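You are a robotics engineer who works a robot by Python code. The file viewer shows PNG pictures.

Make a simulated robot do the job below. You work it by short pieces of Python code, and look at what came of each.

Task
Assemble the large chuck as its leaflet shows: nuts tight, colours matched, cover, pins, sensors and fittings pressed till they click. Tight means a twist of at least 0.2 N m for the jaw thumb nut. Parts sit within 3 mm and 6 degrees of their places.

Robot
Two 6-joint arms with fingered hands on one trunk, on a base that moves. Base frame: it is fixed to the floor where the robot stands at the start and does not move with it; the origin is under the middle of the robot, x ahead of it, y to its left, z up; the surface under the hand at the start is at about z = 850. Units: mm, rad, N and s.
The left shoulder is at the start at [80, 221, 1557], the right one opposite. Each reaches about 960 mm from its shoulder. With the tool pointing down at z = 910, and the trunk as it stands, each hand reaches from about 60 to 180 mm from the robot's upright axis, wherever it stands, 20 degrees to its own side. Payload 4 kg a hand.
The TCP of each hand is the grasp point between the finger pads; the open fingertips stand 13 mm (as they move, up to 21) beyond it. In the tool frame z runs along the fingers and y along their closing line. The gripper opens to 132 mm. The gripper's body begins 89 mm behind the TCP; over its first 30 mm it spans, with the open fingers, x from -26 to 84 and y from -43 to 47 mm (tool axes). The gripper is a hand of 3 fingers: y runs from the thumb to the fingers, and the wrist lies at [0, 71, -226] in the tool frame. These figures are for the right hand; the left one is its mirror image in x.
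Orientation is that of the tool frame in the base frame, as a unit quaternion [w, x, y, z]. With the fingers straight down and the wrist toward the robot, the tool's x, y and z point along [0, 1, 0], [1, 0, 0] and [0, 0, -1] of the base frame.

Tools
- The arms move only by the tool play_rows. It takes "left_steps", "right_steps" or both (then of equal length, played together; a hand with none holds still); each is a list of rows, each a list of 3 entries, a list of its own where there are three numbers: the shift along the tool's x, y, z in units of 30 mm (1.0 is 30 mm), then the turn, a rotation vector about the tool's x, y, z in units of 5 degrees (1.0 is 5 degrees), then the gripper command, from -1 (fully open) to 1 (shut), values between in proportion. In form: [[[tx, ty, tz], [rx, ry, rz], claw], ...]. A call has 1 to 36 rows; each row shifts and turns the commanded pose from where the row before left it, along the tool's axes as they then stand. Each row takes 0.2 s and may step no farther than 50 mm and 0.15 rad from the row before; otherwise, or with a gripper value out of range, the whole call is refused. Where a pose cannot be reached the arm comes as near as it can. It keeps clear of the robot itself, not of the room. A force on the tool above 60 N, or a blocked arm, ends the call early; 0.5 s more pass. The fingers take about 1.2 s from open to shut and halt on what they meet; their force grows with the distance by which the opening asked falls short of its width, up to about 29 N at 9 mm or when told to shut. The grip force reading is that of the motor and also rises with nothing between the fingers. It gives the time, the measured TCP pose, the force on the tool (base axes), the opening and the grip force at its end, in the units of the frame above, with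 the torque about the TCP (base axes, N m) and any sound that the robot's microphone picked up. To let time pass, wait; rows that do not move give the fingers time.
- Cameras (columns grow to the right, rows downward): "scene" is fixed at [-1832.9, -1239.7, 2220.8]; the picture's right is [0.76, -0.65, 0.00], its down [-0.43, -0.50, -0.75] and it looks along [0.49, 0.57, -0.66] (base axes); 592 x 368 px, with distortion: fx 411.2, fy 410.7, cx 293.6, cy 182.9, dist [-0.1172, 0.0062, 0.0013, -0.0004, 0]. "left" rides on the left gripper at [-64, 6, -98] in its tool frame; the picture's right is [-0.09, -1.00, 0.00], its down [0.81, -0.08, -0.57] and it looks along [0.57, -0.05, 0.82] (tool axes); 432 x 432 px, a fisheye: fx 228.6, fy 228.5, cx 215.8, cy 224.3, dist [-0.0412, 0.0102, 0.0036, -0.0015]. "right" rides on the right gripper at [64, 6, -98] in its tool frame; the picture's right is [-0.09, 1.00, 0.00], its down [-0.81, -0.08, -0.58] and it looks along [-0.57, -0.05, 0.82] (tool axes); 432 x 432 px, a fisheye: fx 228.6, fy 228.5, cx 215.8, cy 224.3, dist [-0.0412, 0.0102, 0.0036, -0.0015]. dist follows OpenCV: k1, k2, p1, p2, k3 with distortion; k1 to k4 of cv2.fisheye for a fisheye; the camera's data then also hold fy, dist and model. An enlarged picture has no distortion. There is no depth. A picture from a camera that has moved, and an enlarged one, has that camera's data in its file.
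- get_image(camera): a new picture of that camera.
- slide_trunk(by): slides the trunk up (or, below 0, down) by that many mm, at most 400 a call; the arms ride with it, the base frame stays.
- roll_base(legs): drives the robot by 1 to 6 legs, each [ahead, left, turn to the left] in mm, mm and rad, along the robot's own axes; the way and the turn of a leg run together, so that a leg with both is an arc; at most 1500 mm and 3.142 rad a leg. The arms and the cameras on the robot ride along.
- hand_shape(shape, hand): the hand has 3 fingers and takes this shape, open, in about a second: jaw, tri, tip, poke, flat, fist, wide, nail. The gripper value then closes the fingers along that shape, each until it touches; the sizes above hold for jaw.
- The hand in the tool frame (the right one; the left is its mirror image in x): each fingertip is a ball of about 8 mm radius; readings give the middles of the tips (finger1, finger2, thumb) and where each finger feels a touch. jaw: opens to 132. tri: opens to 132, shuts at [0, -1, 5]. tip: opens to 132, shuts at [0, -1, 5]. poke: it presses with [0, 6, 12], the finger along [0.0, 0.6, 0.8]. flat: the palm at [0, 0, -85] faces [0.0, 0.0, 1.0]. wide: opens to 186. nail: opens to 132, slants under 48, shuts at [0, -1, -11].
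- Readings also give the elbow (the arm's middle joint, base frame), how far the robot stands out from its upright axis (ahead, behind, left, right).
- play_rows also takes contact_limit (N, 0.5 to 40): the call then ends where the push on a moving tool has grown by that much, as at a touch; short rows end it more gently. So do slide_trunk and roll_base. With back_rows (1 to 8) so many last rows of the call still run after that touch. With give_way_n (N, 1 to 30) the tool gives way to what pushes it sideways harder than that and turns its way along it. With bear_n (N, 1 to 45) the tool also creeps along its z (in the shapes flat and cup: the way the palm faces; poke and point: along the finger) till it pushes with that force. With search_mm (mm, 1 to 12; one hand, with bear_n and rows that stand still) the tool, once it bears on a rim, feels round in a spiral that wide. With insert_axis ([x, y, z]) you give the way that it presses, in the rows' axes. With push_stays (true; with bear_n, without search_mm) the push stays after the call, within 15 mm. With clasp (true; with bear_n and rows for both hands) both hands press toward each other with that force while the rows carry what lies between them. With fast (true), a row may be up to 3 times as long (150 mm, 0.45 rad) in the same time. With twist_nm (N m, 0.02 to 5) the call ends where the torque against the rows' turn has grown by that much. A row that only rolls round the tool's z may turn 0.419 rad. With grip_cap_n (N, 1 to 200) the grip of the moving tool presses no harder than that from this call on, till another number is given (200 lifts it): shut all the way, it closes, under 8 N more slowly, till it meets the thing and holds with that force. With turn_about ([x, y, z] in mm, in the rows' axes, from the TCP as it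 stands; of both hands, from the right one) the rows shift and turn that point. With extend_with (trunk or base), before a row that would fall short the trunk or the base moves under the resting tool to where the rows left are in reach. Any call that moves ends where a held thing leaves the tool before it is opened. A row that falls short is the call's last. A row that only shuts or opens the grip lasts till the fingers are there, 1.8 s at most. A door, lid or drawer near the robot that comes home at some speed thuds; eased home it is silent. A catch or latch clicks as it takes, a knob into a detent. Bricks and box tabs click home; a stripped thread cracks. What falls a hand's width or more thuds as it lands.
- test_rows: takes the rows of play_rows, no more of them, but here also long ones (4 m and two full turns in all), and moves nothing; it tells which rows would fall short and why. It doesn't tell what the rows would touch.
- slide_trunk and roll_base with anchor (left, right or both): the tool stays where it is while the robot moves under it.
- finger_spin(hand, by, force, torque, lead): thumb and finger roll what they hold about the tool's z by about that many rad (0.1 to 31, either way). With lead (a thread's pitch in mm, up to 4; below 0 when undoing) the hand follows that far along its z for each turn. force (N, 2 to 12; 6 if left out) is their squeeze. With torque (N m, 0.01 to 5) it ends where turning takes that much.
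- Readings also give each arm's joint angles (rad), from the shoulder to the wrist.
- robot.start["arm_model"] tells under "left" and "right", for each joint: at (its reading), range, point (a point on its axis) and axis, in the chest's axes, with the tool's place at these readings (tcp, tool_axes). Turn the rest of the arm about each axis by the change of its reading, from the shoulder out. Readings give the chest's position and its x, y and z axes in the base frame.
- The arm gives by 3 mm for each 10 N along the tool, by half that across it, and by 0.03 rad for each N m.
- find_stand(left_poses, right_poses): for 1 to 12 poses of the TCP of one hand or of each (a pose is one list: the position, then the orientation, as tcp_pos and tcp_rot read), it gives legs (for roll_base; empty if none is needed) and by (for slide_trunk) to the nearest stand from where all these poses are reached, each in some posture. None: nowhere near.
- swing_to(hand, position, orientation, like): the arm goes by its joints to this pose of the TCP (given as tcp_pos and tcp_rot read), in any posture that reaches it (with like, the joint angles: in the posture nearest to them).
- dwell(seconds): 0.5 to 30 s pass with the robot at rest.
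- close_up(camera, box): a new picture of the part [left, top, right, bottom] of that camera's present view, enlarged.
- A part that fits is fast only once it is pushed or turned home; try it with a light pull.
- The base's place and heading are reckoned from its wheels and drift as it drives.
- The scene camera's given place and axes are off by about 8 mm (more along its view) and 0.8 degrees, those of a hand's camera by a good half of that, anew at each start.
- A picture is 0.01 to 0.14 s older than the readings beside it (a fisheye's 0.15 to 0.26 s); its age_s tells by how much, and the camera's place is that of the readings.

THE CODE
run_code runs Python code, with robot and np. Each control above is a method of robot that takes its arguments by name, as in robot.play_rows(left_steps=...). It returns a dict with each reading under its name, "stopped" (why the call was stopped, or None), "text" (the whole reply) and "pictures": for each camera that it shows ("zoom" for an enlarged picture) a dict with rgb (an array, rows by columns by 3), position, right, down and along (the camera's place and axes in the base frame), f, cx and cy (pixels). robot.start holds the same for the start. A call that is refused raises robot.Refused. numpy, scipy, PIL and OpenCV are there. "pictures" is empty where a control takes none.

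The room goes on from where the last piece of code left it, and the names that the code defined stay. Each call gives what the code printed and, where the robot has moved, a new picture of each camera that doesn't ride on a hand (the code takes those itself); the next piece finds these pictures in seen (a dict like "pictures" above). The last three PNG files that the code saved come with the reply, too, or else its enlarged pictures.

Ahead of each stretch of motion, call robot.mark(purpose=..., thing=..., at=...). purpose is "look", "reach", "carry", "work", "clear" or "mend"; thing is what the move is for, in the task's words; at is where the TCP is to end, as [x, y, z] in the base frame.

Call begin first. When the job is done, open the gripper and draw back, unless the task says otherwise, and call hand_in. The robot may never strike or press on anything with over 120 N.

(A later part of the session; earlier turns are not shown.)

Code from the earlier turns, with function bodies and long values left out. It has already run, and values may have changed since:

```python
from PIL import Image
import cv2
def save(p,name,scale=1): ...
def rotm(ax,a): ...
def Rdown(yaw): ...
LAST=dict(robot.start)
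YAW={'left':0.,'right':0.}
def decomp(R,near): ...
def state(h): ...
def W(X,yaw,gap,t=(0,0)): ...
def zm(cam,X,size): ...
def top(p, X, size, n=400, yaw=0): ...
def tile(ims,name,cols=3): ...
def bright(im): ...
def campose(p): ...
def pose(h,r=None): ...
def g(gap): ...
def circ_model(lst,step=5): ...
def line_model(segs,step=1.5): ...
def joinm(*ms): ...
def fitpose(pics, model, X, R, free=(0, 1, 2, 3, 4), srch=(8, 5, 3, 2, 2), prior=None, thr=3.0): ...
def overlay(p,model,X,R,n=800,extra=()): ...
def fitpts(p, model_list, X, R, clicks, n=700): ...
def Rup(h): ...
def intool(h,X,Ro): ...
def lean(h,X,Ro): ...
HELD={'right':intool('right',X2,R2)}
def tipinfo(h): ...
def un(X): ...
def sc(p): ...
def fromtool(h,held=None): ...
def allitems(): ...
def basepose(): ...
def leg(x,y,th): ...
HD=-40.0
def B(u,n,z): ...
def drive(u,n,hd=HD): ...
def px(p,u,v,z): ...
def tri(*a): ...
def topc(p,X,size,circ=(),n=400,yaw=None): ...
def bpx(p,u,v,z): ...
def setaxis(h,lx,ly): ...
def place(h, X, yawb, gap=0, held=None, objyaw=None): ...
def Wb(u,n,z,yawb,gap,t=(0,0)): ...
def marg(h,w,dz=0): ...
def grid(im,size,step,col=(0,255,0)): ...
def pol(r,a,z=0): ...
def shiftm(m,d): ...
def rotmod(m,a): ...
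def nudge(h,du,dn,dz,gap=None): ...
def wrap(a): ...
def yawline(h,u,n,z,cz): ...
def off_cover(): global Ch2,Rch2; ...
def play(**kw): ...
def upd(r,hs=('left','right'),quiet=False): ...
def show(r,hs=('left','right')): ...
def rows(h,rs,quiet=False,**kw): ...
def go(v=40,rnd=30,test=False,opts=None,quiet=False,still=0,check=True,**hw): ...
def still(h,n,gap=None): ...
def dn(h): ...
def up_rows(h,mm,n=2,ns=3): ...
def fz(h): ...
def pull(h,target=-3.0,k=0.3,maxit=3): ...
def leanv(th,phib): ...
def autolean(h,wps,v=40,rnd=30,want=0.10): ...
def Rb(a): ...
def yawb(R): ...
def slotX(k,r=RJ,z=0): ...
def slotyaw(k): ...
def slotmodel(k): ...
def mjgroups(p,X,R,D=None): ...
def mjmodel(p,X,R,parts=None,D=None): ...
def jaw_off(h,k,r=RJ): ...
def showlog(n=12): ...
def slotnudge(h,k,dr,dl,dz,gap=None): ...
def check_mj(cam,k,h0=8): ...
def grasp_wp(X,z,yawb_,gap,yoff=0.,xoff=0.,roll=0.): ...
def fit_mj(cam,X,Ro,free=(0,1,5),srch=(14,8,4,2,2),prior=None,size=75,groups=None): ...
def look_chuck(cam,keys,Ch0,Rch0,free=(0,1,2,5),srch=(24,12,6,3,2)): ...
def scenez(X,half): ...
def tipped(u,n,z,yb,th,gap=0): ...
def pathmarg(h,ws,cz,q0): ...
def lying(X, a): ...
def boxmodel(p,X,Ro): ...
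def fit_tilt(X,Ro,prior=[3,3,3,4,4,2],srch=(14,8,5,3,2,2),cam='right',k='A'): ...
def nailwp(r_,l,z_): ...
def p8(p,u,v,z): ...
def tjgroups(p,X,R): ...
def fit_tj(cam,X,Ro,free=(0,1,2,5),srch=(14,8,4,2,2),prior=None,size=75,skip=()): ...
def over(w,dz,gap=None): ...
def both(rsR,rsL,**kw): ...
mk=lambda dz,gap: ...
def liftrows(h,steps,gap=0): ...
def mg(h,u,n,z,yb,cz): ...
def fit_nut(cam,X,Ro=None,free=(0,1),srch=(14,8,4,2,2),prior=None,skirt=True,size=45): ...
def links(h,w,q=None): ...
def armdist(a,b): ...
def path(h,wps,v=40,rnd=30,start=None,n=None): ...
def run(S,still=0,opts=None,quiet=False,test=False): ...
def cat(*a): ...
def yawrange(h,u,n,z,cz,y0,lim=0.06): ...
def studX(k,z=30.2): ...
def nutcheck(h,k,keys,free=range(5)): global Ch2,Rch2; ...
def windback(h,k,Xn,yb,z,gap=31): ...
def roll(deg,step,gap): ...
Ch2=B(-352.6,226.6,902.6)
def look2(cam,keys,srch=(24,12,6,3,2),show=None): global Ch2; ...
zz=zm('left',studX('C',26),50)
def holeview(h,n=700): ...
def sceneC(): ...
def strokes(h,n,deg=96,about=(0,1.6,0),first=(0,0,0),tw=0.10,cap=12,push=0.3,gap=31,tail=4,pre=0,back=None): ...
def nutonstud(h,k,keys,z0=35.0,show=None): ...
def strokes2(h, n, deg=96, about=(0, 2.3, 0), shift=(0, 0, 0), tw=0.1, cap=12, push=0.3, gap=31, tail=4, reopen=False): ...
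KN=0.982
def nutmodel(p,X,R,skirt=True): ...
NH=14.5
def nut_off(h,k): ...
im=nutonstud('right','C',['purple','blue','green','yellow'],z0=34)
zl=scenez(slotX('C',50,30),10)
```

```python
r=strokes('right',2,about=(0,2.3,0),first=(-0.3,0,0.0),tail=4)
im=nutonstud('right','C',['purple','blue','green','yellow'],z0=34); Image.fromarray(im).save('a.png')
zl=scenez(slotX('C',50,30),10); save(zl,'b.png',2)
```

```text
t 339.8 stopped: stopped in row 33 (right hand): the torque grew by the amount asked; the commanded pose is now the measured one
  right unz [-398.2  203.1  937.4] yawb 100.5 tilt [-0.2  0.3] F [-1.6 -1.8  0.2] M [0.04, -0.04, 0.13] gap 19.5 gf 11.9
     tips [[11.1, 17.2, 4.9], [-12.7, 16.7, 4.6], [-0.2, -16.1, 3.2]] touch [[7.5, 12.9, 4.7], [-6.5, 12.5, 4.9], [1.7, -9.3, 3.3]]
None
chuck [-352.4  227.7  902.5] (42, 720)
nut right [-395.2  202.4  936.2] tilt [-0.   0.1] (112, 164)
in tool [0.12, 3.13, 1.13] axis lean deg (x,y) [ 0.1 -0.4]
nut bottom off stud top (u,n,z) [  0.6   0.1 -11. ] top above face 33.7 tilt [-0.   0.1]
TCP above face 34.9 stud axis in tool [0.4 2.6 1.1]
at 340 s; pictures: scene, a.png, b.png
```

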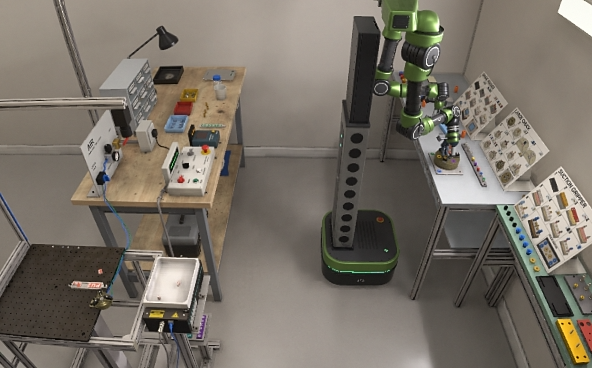

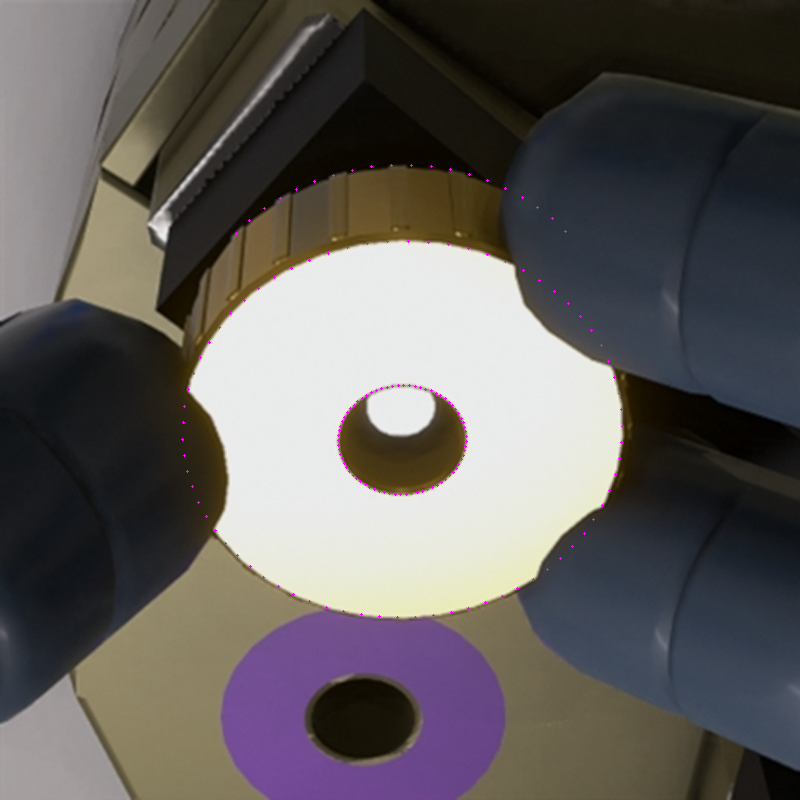

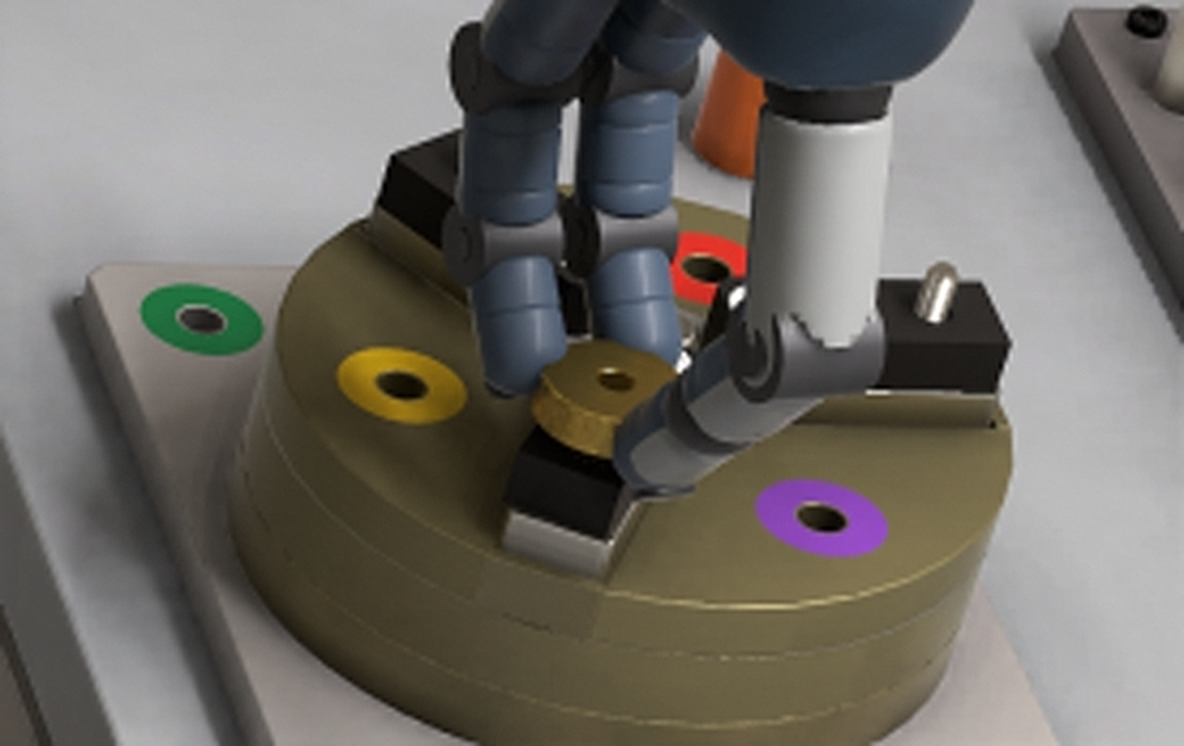

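```python
rs=[mk(-0.03,31),[[0.2/30,0.6/30,-0.3/30],[0,0,0],g(31)]]+roll(-88,24,31)+[mk(1.2,31),mk(1.4,31)]+still('right',2,31)
r=rows('right',rs,turn_about=[0,2.3,0]); YAW['right']=188+HD; YAW['right']=state('right')[3]
im=nutonstud('right','C',['purple','blue','yellow'],z0=33.5); Image.fromarray(im).save('a.png'); M0=LAST['right_ft_torque']
```

```text
t 342.5 stopped: None
  right unz [-395.1  203.3  934.6] yawb 188.4 tilt [-0.4  0.1] F [ 0.1 -0.4  0.2] M [-0.01, -0.01, 0.02] gap 31.0 gf 0.1
chuck [-352.1  226.1  901.6] (75, 405)
nut right [-394.9  200.7  935.3] tilt [-0.5 -0. ] (110, 164)
in tool [-0.53, 2.52, -0.72] axis lean deg (x,y) [0.9 0. ]
nut bottom off stud top (u,n,z) [  0.7   0.2 -10.9] top above face 33.8 tilt [-0.5 -0. ]
TCP above face 33.1 stud axis in tool [-0.   2.8 -0.7]
at 343 s; pictures: scene, a.png
```

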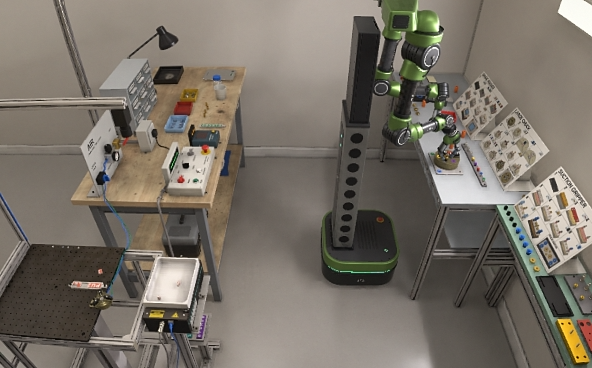

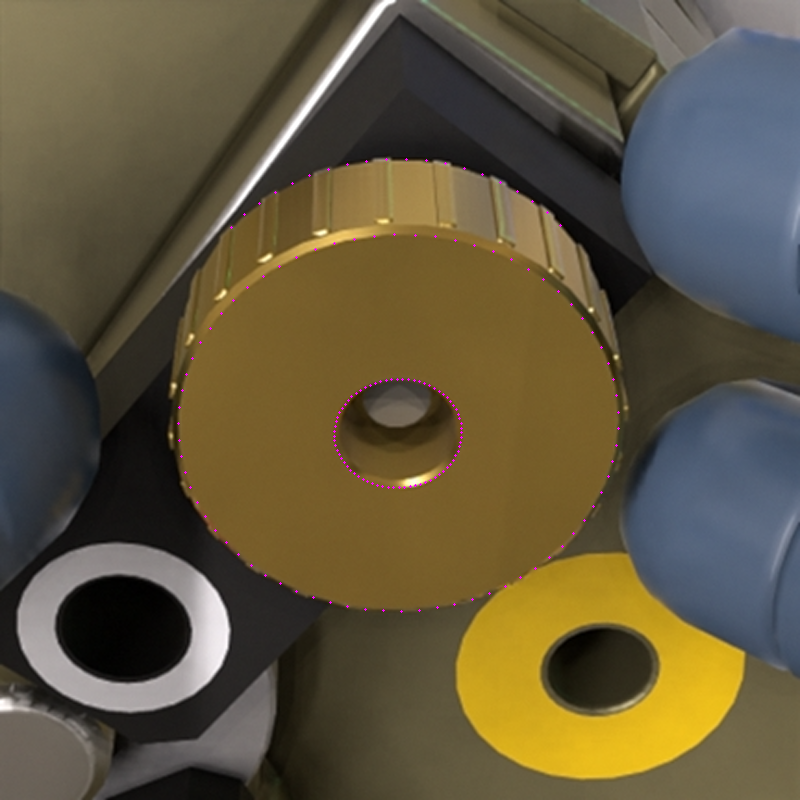

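```python
r=rows('right',[[[-0.4/30,0,0.4/30],[0,0,0],g(0)],mk(0.3,0),mk(0.3,0),mk(0,0),mk(0,0)],grip_cap_n=24)
y0=state('right')[3]; z0=zm('right',fromtool('right')[0],45)
r=rows('right',roll(42,3,0)+still('right',2,0),twist_nm=0.27,turn_about=[0,2.3,0]); print('turned',y0-state('right')[3],r.get('heard'))
z1=zm('right',fromtool('right')[0],45)
tile([cv2.resize(bright(z_['rgb']),(800,800),interpolation=cv2.INTER_CUBIC) for z_ in (z0,z1)],'a.png',2)
```

```text
t 344.3 stopped: None
  right unz [-394.2  204.9  933.7] yawb 188.7 tilt [-0.4  0.3] F [ 0.3 -0.5 -0.2] M [0.01, 0.06, 0.04] gap 18.9 gf 24.5
     tips [[11.3, 17.1, 5.2], [-12.5, 14.9, 4.7], [0.3, -15.5, 2.7]] touch [[8.6, 13.7, 4.8], [-8.5, 12.0, 4.2], [1.9, -10.5, 2.7]]
t 349.2 stopped: None
  right unz [-400.   201.7  934.5] yawb 147.0 tilt [-0.3  0.6] F [-9.5 -7.1  3.9] M [0.08, 0.11, 0.29] gap 17.9 gf 23.9
     tips [[12.1, 11.4, 2.5], [-11.6, 18.8, 6.7], [0.3, -15.5, 2.7]] touch [[7.4, 9.0, 10.4], [-10.7, 14.0, 5.6], [-0.3, -10.0, 3.5]]
turned 41.67720713348302 None
at 349 s; pictures: scene, a.png
```

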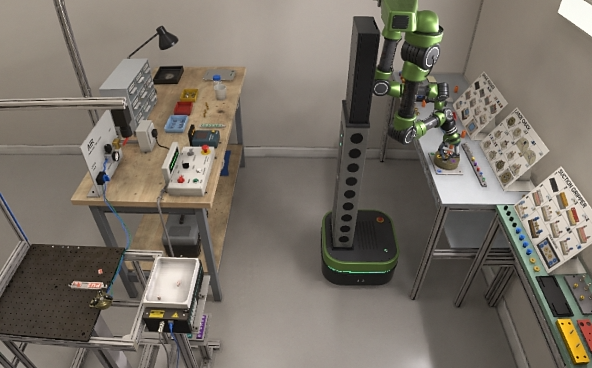

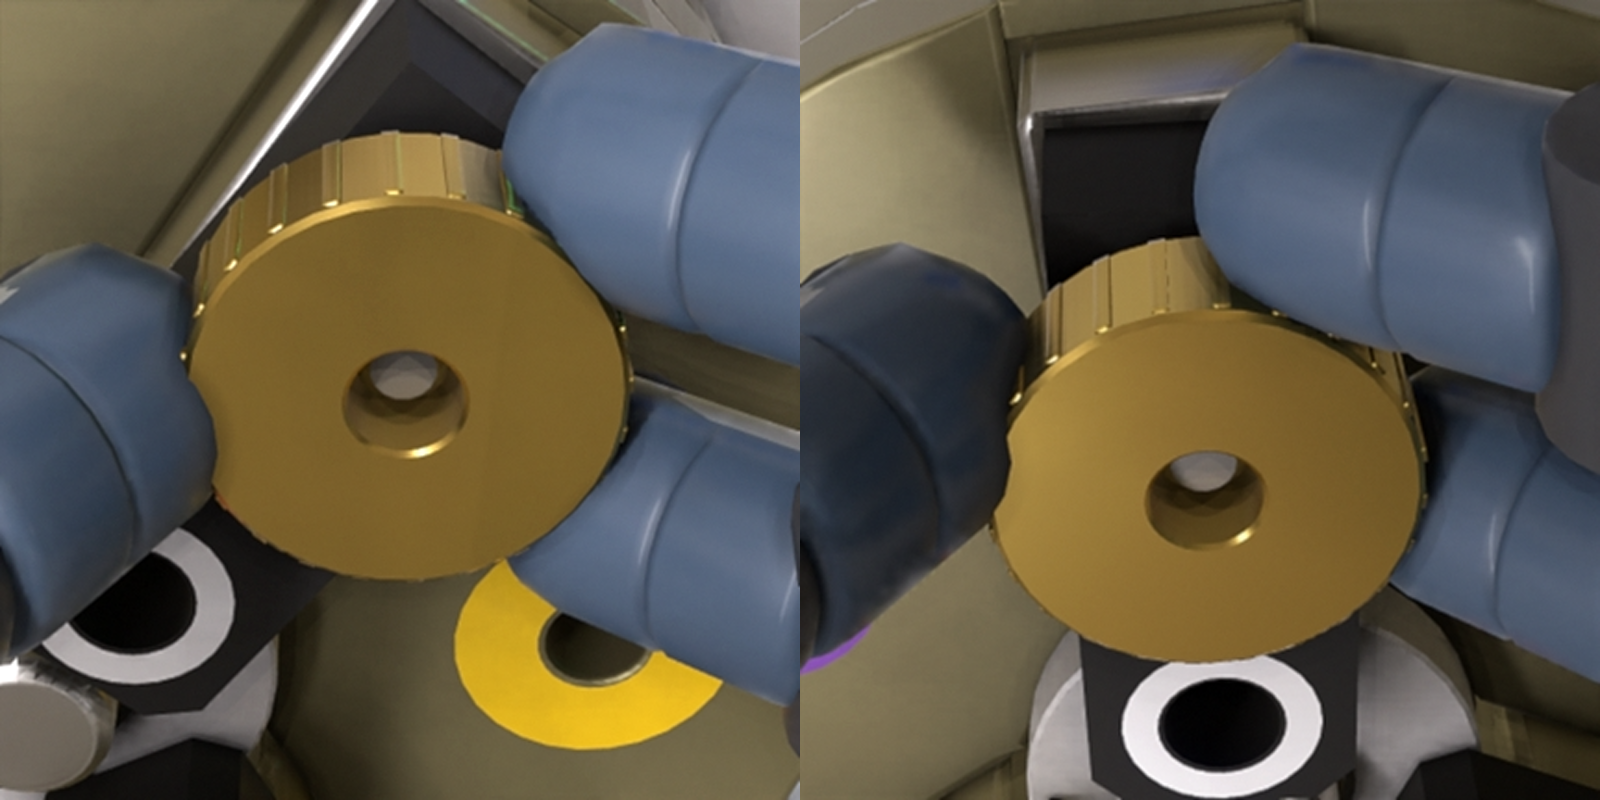

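```python
look2('right',['purple','blue','yellow','green'],show='c.png')
T,R=pose('right'); best=None
for x in (-4,-5.5,-7):
  for lx in (-3,-7):
    X=T+R@np.array([x,2.5,-1]); Ro=rotm(R[:,1],np.radians(-lx*-1))@np.eye(3)
    zz=zm('right',X-[0,0,3],45) if best is None else zz
    m=nutmodel(zz,X,Ro); X,Ro,n_=fitpose(zz,m,X,Ro,free=range(5),srch=(20,12,6,3,2),prior=[3,3,3,5,5,2])
    if best is None or n_[0]>best[0]: best=(n_[0],X,Ro,m)
_,X,Ro,m=best; print(_); HELD['right']=lean('right',X,Ro); nut_off('right','C'); print('stud axis in tool',intool('right',studX('C',33.5),np.eye(3))[0])
F=np.array(LAST.get('right_mean force',LAST['right_wrist_force'])); M=np.array(LAST['right_ft_torque']); print('torque about nut axis',(M-np.cross((X-Ro[:,2]*4-T)/1000,F))@Ro[:,2])
Image.fromarray(overlay(zz,m,X,Ro,800)).save('a.png')
zl=scenez(slotX('C',50,30),10); save(zl,'b.png',2)
```

```text
chuck [-352.3  227.8  901. ] (30, 720)
96
in tool [-5.74, 2.64, -3.22] axis lean deg (x,y) [-0.9  0.8]
nut bottom off stud top (u,n,z) [ 1.5  0.4 -8.1] top above face 36.6 tilt [1.8 0.1]
stud axis in tool [-3.9  1.9 -0.1]
torque about nut axis 0.2592824602507149
at 349 s; pictures: c.png, a.png, b.png
```

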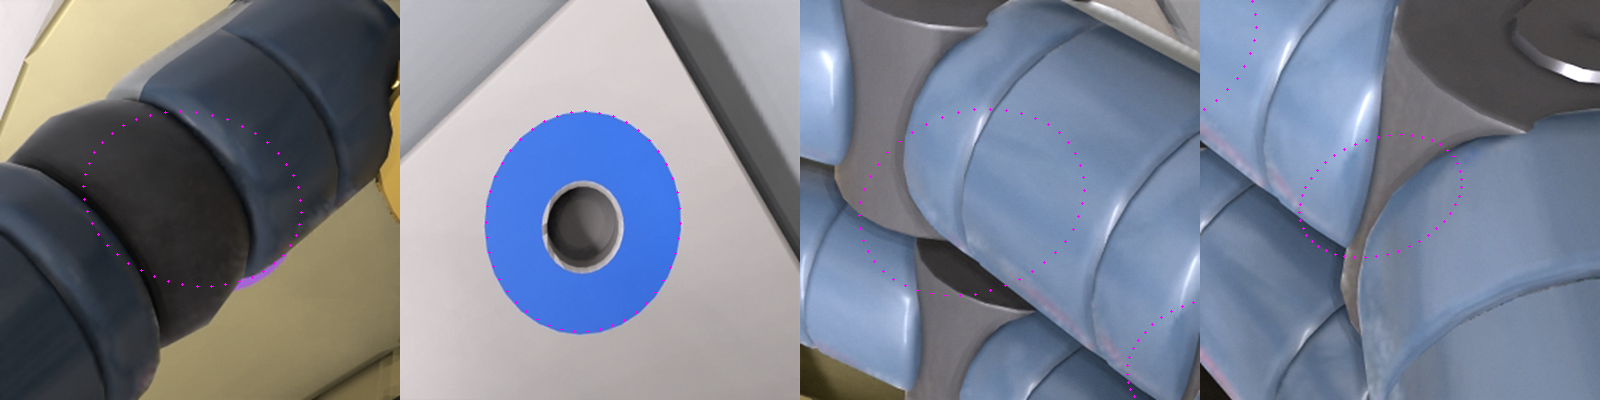

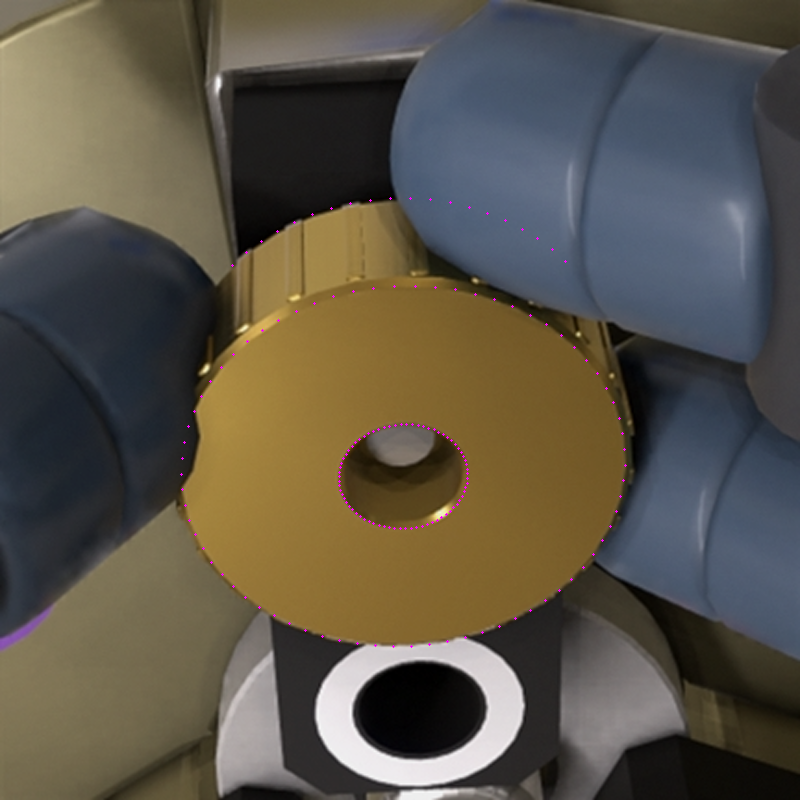

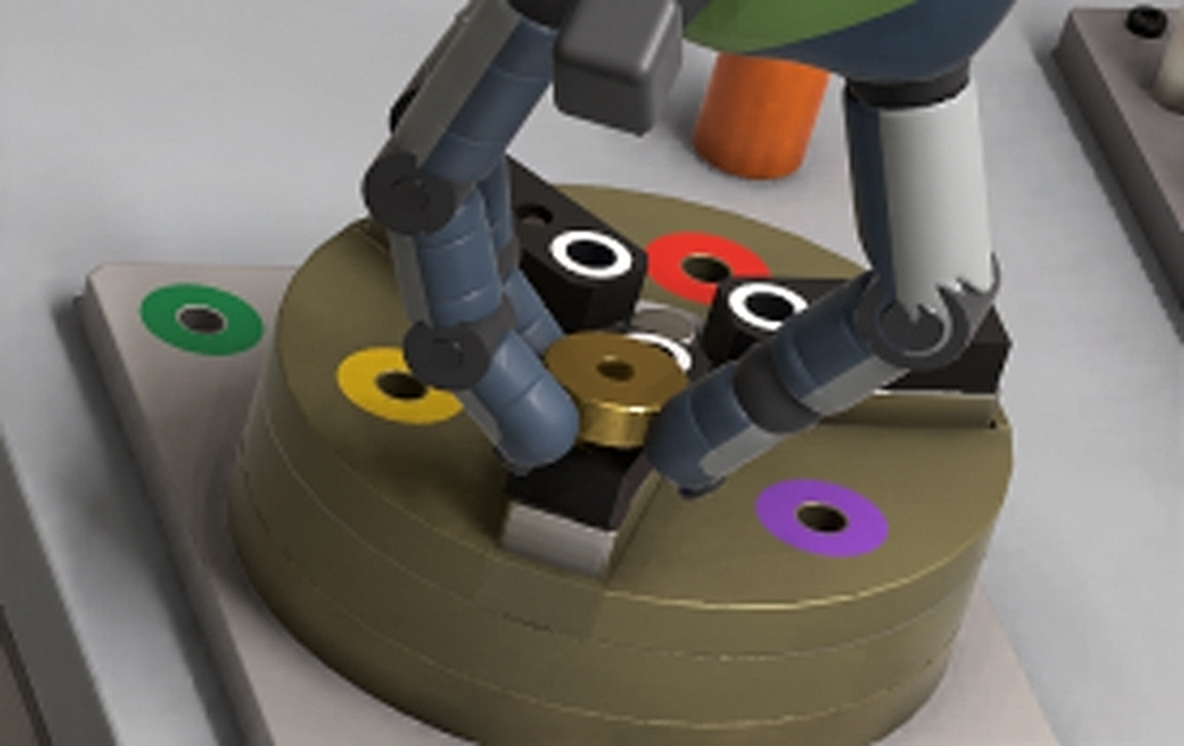

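```python
rs=[mk(0,22),mk(0,31),mk(0,31)]+roll(-33,17,31)+still('right',4,31)
robot.mark(purpose='work',thing='thumb nut',at=studX('C',33).tolist())
r=rows('right',rs,turn_about=[0,2.3,0])
im=nutonstud('right','C',['purple','blue'],z0=33.5,show='c.png'); Image.fromarray(im).save('a.png')
zl=scenez(slotX('C',50,30),10); save(zl,'b.png',2)
```

```text
t 353.0 stopped: None
  right unz [-395.2  205.3  935.3] yawb 179.5 tilt [-0.4  0.4] F [ 0.5  0.  -0. ] M [0.0, 0.04, 0.0] gap 31.4 gf 0.1
chuck [-351.8  227.3  904. ] (43, 180)
nut right [-394.7  202.4  937.4] tilt [-0.3 -0.2] (92, 164)
in tool [-0.38, 2.93, -2.08] axis lean deg (x,y) [0.9 0.3]
nut bottom off stud top (u,n,z) [  0.4   0.6 -11.4] top above face 33.3 tilt [-0.3 -0.2]
TCP above face 31.3 stud axis in tool [ 0.   3.5 -2.1]
at 353 s; pictures: scene, c.png, a.png, b.png
```

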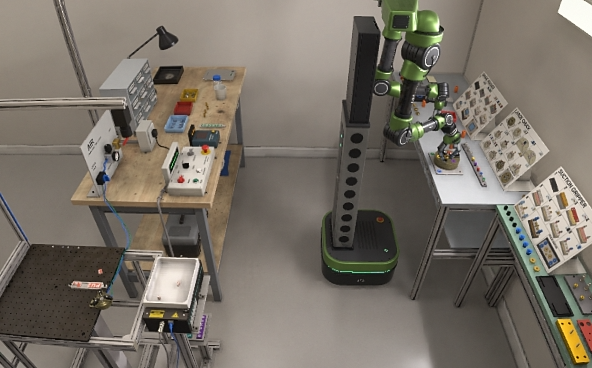

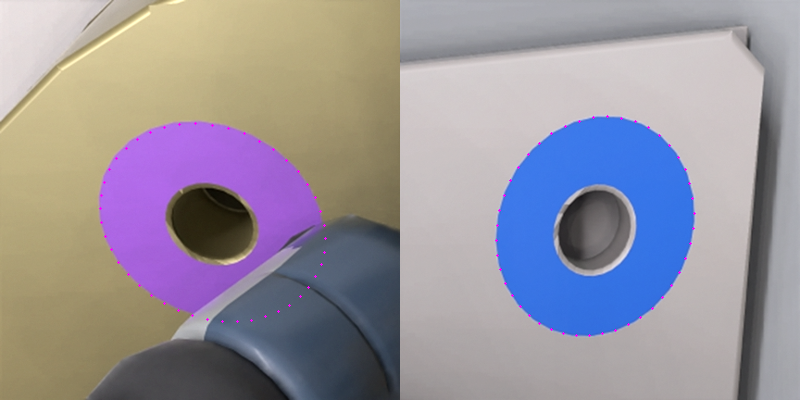

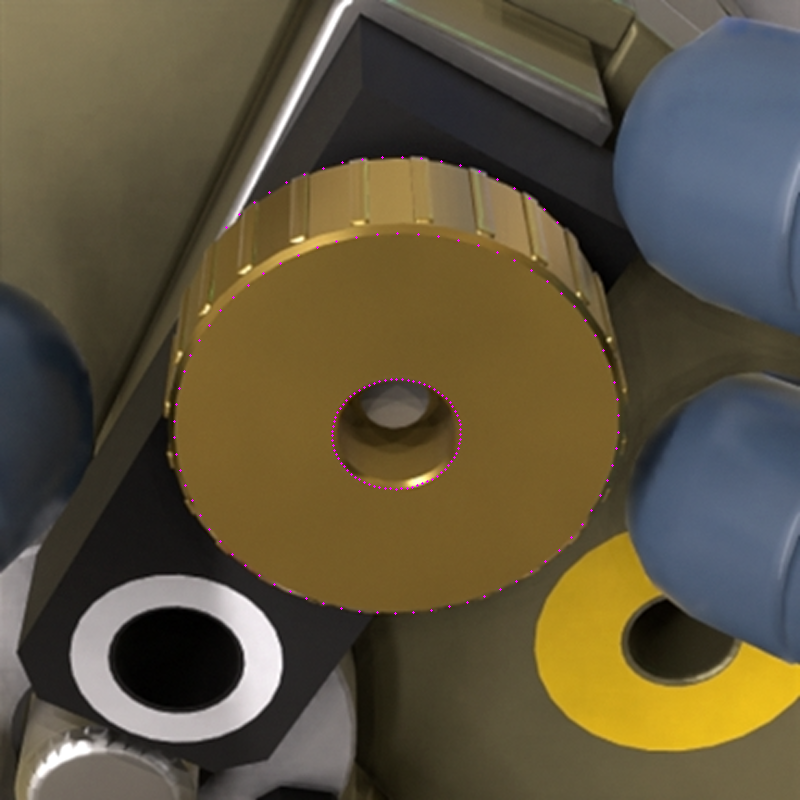

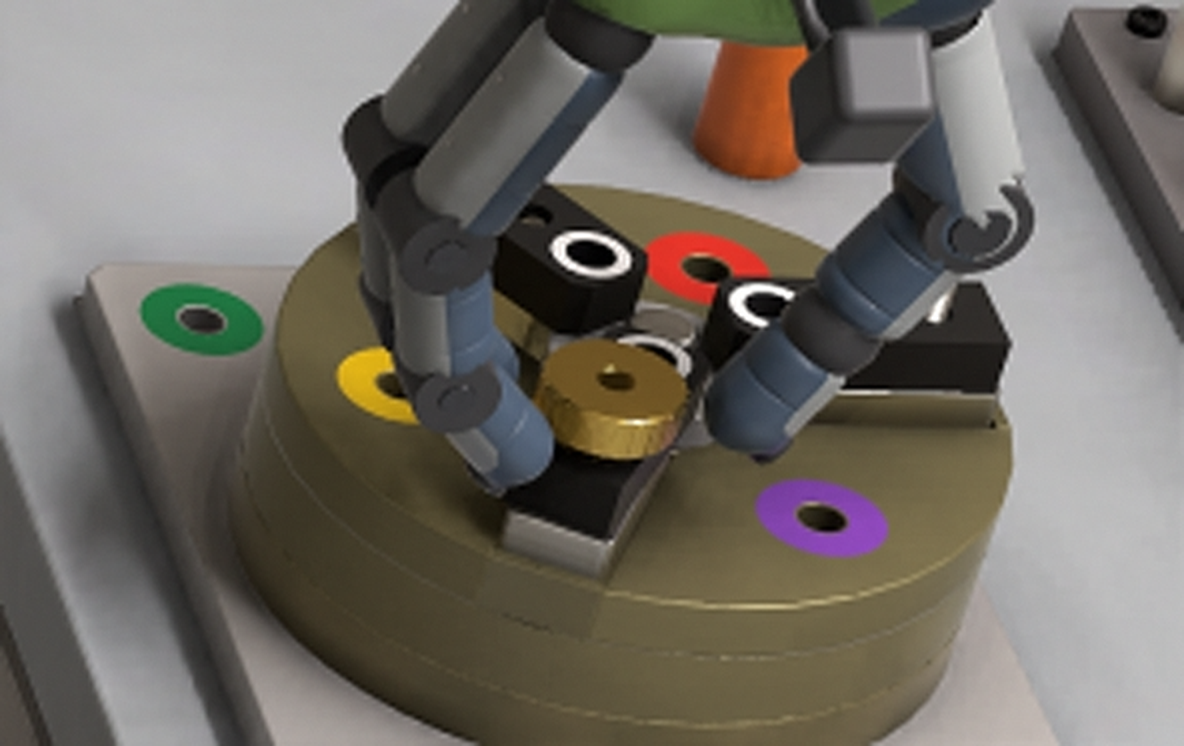

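```python
def nuttorque(h):
    T,R=pose(h); X=fromtool(h)[0]-[0,0,4]; F=np.array(LAST.get(h+'_mean force',LAST[h+'_wrist_force'])); M=np.array(LAST[h+'_ft_torque'])
    t=(M-np.cross((X-T)/1000,F))[2]; print('  torque on nut %.3f'%t,'F tool',R.T@F); return t
r=rows('right',[[[-1.9/30,0.4/30,-1.2/30],[0,0,0],g(31)],mk(0.3,0),mk(0.4,0),mk(0.4,0),mk(0.3,0),mk(0,0),mk(0,0)],grip_cap_n=30)
HELD['right']=(np.array([1.5,2.5,-1.2]),np.diag([1,-1,-1.])); nuttorque('right')
X,Ro,im0=fit_nut('right',fromtool('right')[0],np.eye(3),free=range(5),prior=[2,2,2,2,2,2],srch=(20,12,6,3,2)); HELD['right']=lean('right',X,Ro)
y0=state('right')[3]
r=rows('right',roll(14,4.7,0)+still('right',3,0),twist_nm=0.33,turn_about=[1.5,2.4,0]); print('turned',y0-state('right')[3],r.get('heard'))
X,Ro,im=fit_nut('right',fromtool('right')[0],np.eye(3),free=range(5),prior=[2,2,2,2,2,2],srch=(25,14,8,3,2)); HELD['right']=lean('right',X,Ro); nuttorque('right')
tile([im0,im],'a.png',2)
```

```text
t 355.0 stopped: None
  right unz [-393.3  202.6  935.1] yawb 179.7 tilt [-0.4  0.7] F [-0.4 -0.9  1.1] M [-0.01, 0.17, 0.18] gap 19.2 gf 29.0
     tips [[11.5, 17.7, 5.7], [-11.9, 12.2, 4.1], [-0.3, -18.3, 2.5]] touch [[7.9, 14.5, 9.6], [-7.6, 9.5, 3.8], [1.9, -11.1, 3.3]]
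  torque on nut 0.180 F tool [ 0.4  0.9 -1.1]
nut right [-395.9  200.7  937.4] tilt [-1.5 -1.2] (101, 164)
in tool [2.67, 1.97, -2.26] axis lean deg (x,y) [2.2 1.4]
t 356.7 stopped: None
  right unz [-397.4  203.9  933.2] yawb 166.2 tilt [-0.5  0.5] F [-5.6 -2.2  3.2] M [0.01, 0.29, 0.4] gap 19.2 gf 29.1
     tips [[12.0, 16.2, 5.0], [-11.4, 15.2, 5.2], [-0.3, -18.3, 2.5]] touch [[6.9, 13.7, 12.8], [-9.6, 11.4, 5.1], [0.3, -11.0, 3.3]]
turned 13.511381016869635 None
nut right [-402.9  200.2  940.5] tilt [-3.4 21.2] (19, 164)
in tool [6.3, 2.25, -7.26] axis lean deg (x,y) [ -1.1 -21.4]
  torque on nut 0.392 F tool [ 6.   0.8 -3.1]
at 357 s; pictures: scene, a.png
```

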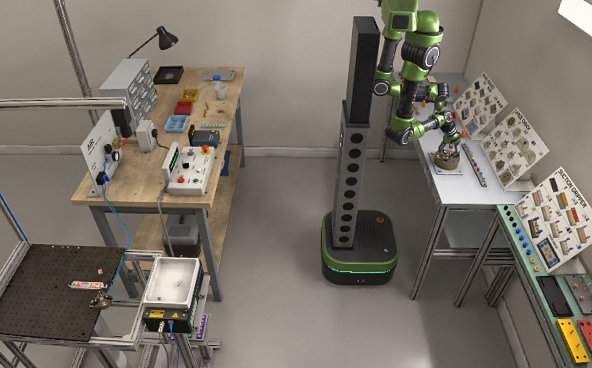

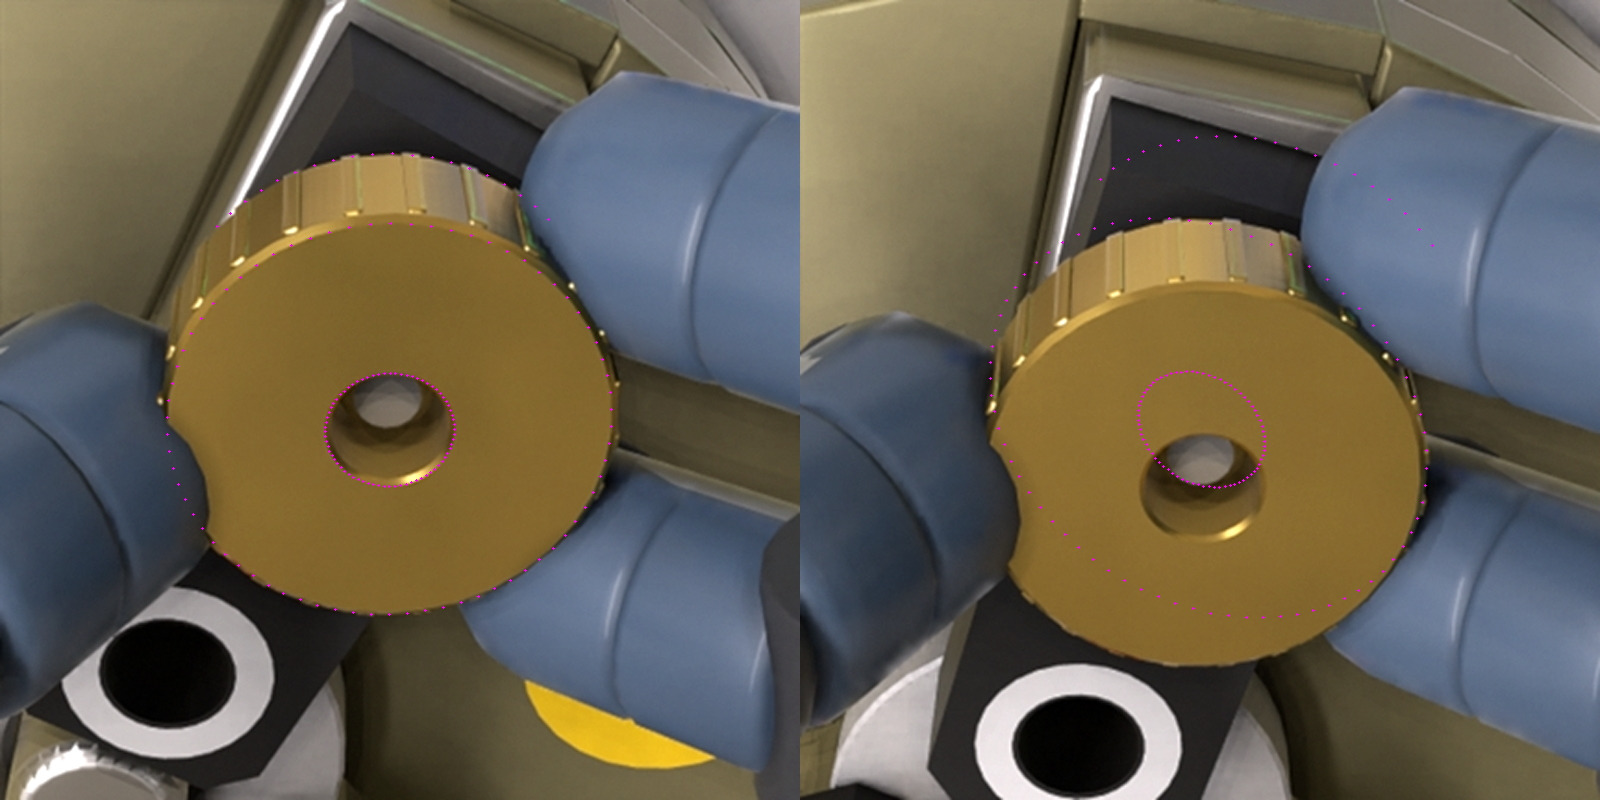

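```python
r=rows('right',[mk(0,22),mk(0,31),mk(-1.5,31),mk(-1.5,31)]+still('right',3,31))
im=nutonstud('right','C',['purple','blue'],z0=33.4,show='c.png'); Image.fromarray(im).save('a.png')
Xn=fromtool('right')[0]
def nutwp(Xn,yb,x=0.0,y=2.3,z=0.1,roll_=4.0,gap=31):
    R=Rdown(yb+HD)@rotm([1,0,0],np.radians(-roll_)); yy,t=decomp(R,yb+HD); return W(Xn-R@np.array([x,y,z]),yy,gap,t)
w=nutwp(Xn,172,x=0.8,y=2.6); print(un(w[:3]),w,state('right'))
```

```text
t 359.8 stopped: None
  right unz [-394.1  205.6  937.9] yawb 165.6 tilt [-0.3  0.2] F [-0.1 -0.2 -0.2] M [0.01, -0.02, 0.03] gap 31.4 gf 0.1
chuck [-352.2  227.7  903.3] (55, 180)
nut right [-395.7  202.2  936.8] tilt [-0.5 -0.7] (119, 164)
in tool [2.41, 2.98, 1.19] axis lean deg (x,y) [1.  0.4]
nut bottom off stud top (u,n,z) [ -0.    0.1 -11.2] top above face 33.5 tilt [-0.5 -0.7]
TCP above face 34.6 stud axis in tool [2.3 2.9 1.2]
[-395.3  204.8  936.7] [ -97.2 -434.5  936.7  132.     3.     2.7   31. ] [ -95.8 -434.1  937.9  125.6   -0.3    0.2   31. ]
at 360 s; pictures: scene, c.png, a.png
```

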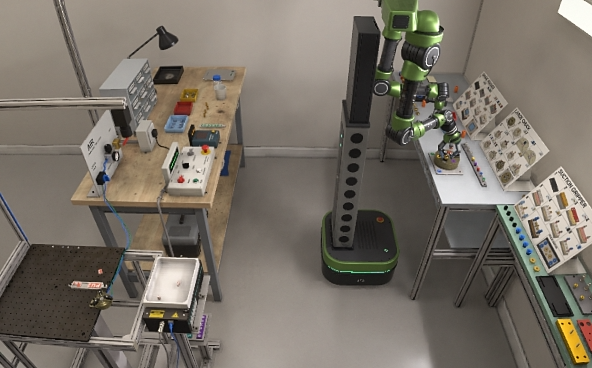

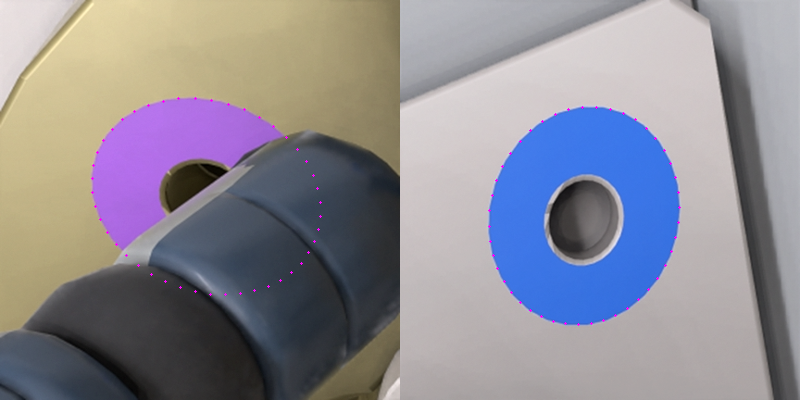

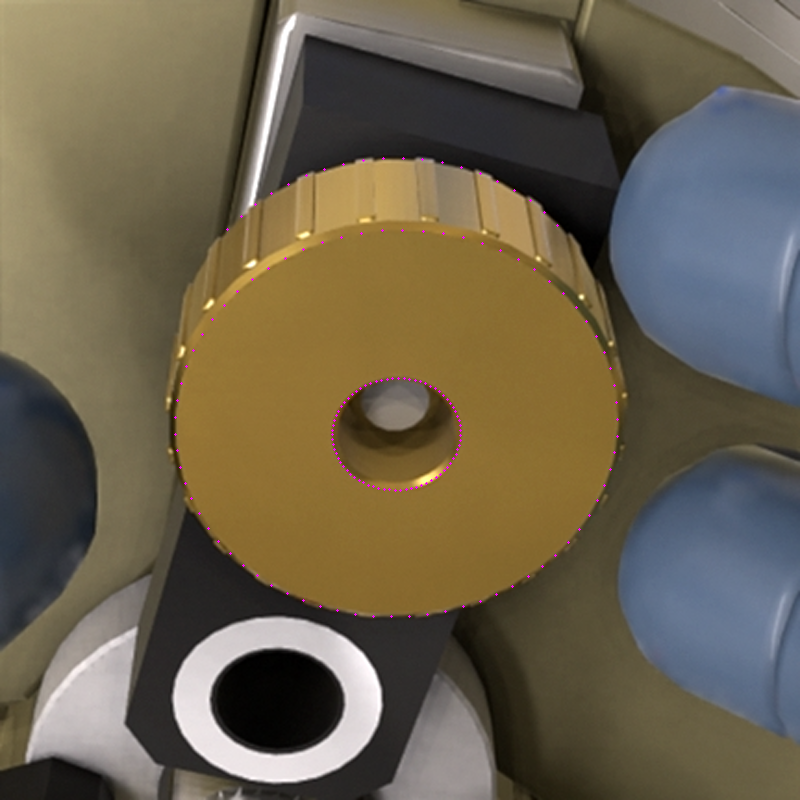

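```python
def tjstate(cam,k,skip=('stud',),show=True):
    X=slotX(k,50,20.2); Ro=Rb(slotyaw(k))
    zz=zm(cam,X+Ro@np.array([-31,0,0]),30); m=circ_model([(7.43,0)],6); C,_,n_=fitpose(zz,m,X+Ro@np.array([-31,0,0]),np.eye(3),free=(0,1),srch=(40,25,12,6,3,2))
    d=Ro.T@(C-X); print('ring of',k,'in slot frame',d,n_,'angle about stud %.1f'%np.degrees(np.arctan2(-d[1],-d[0]))); return C,overlay(zz,m,C,np.eye(3),500)
C,i1=tjstate('right','C'); d=Rb(slotyaw('C')).T@(C-Xn); print('from nut',d,np.degrees(np.arctan2(-d[1],-d[0])))
zz=zm('right',slotX('C',58,14),45)
imt=top(zz,slotX('C',55,8.2),45,700,yaw=slotyaw('C')+HD); imt=(255*(imt/255.)**0.6).astype(np.uint8).copy()
Image.fromarray(np.hstack([cv2.resize(i1,(700,700)),grid(imt,45,5)])).save('a.png')
```

```text
ring of C in slot frame [-30.    1.8   0. ] (30, 60) angle about stud -3.5
from nut [-30.5   1.9 -13.3] -3.5350078791916104
at 360 s; pictures: a.png
```

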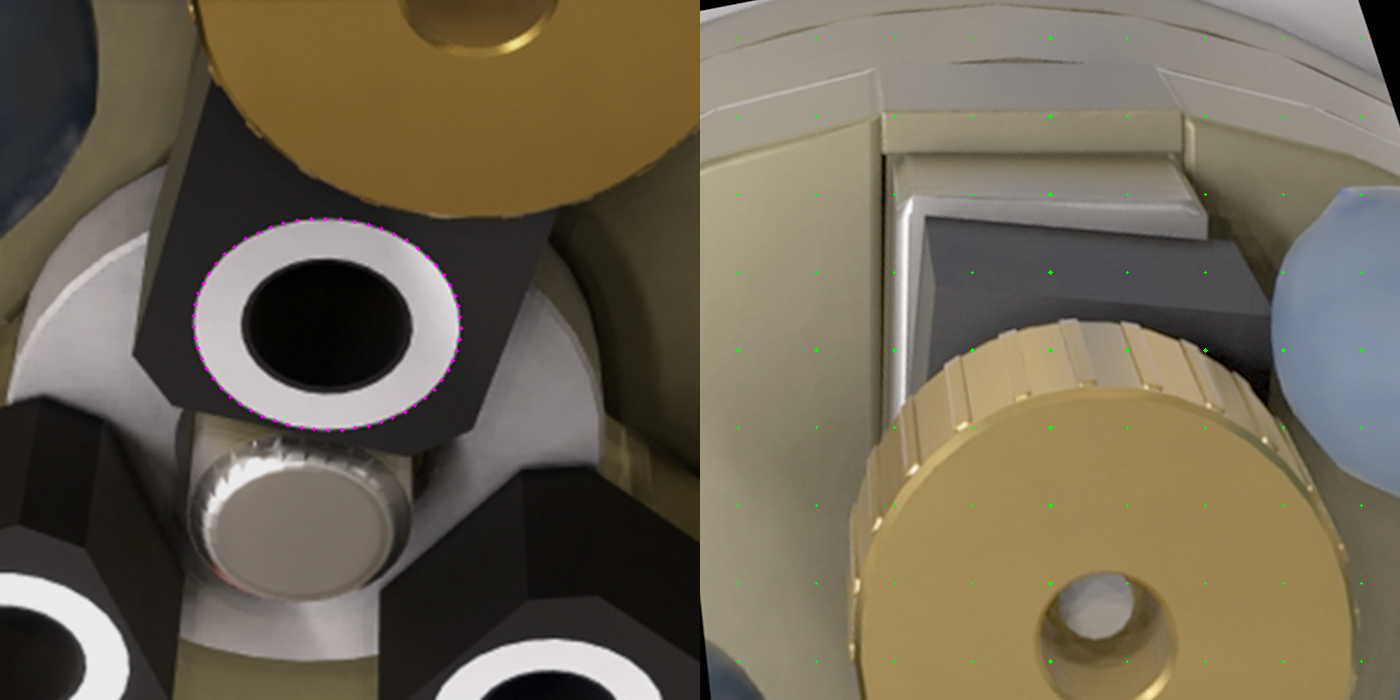

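```python
w=nutwp(Xn,171,x=0.9,y=2.6,z=0.3)
r=run(dict(right=np.array([state('right'),w])),still=2,quiet=True)
X,Ro,im0=fit_nut('right',Xn,np.eye(3),free=range(5),prior=[2,2,2,2,2,2],srch=(20,12,6,3,2)); HELD['right']=lean('right',X,Ro)
Image.fromarray(im0).save('a.png')
```

```text
nut right [-395.9  201.4  936. ] tilt [-0.4 -0.6] (105, 164)
in tool [1.74, 2.52, -0.13] axis lean deg (x,y) [0.5 4.3]
at 360 s; pictures: scene, a.png
```

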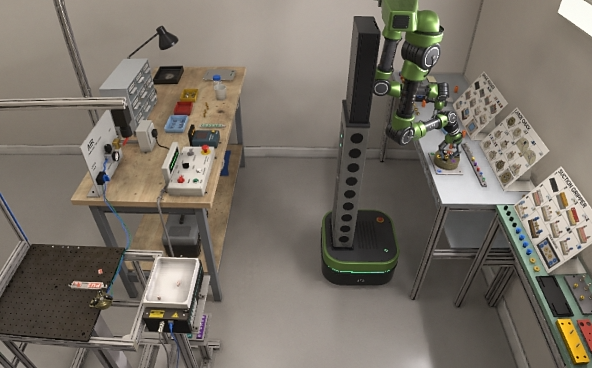

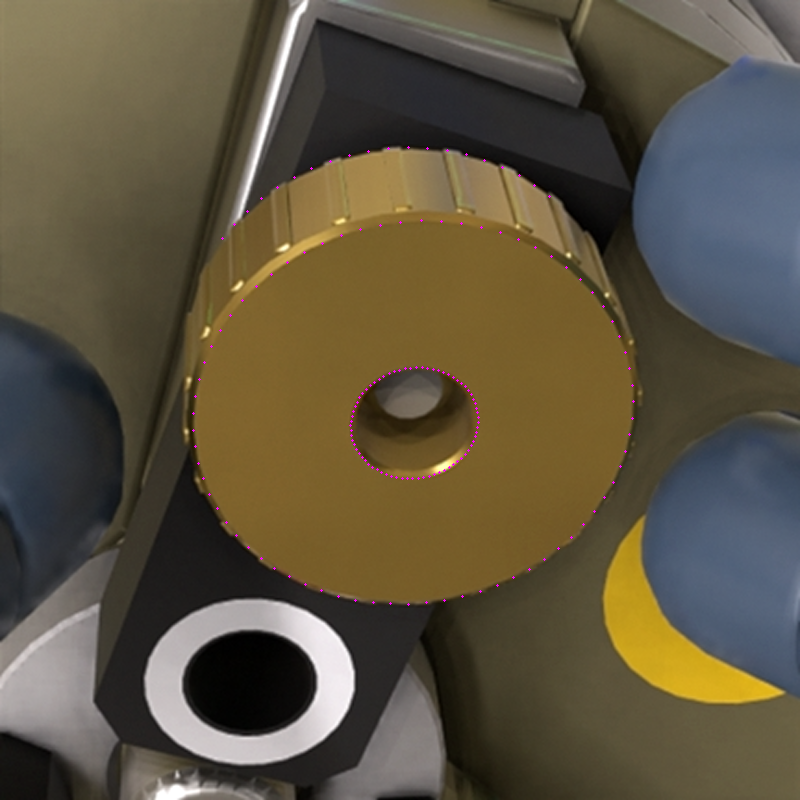

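```python
r=rows('right',[[[0.8/30,0,-0.6/30],[0,0,0],g(31)],mk(0.02,0),mk(0.02,0),mk(0.02,0),mk(0.02,0),mk(0,0),mk(0,0)],grip_cap_n=30)
X,Ro,im0=fit_nut('right',X,np.eye(3),free=range(5),prior=[2,2,2,2,2,2],srch=(20,12,6,3,2)); HELD['right']=lean('right',X,Ro); nuttorque('right'); tipinfo('right')
Image.fromarray(im0).save('a.png')
```

```text
t 362.3 stopped: None
  right unz [-395.4  204.7  936.6] yawb 170.9 tilt [2.9 2.4] F [ 0.1 -0.1  0.1] M [0.0, 0.02, 0.01] gap 18.6 gf 19.9
     tips [[11.7, 15.6, 4.5], [-11.9, 14.5, 4.3], [-0.4, -16.6, 3.7]] touch [[9.1, 11.2, 4.8], [-9.4, 10.7, 4.8], [0.4, -11.3, 3.4]]
nut right [-395.1  202.   936.8] tilt [ 0.1 -1.3] (89, 164)
in tool [0.12, 2.69, -0.05] axis lean deg (x,y) [-0.   5.1]
  torque on nut 0.010 F tool [-0.1  0.1 -0.1]
centres z [933.1 933.3 931.8]
  touch 0 [-111.7 -431.7  932.5] dist 5.1 down 7 deg
  touch 1 [ -97.4 -420.   932.5] dist 4.6 down 9 deg
  touch 2 [ -90.4 -443.1  932.5] dist 5.4 down -7 deg
at 362 s; pictures: scene, a.png
```

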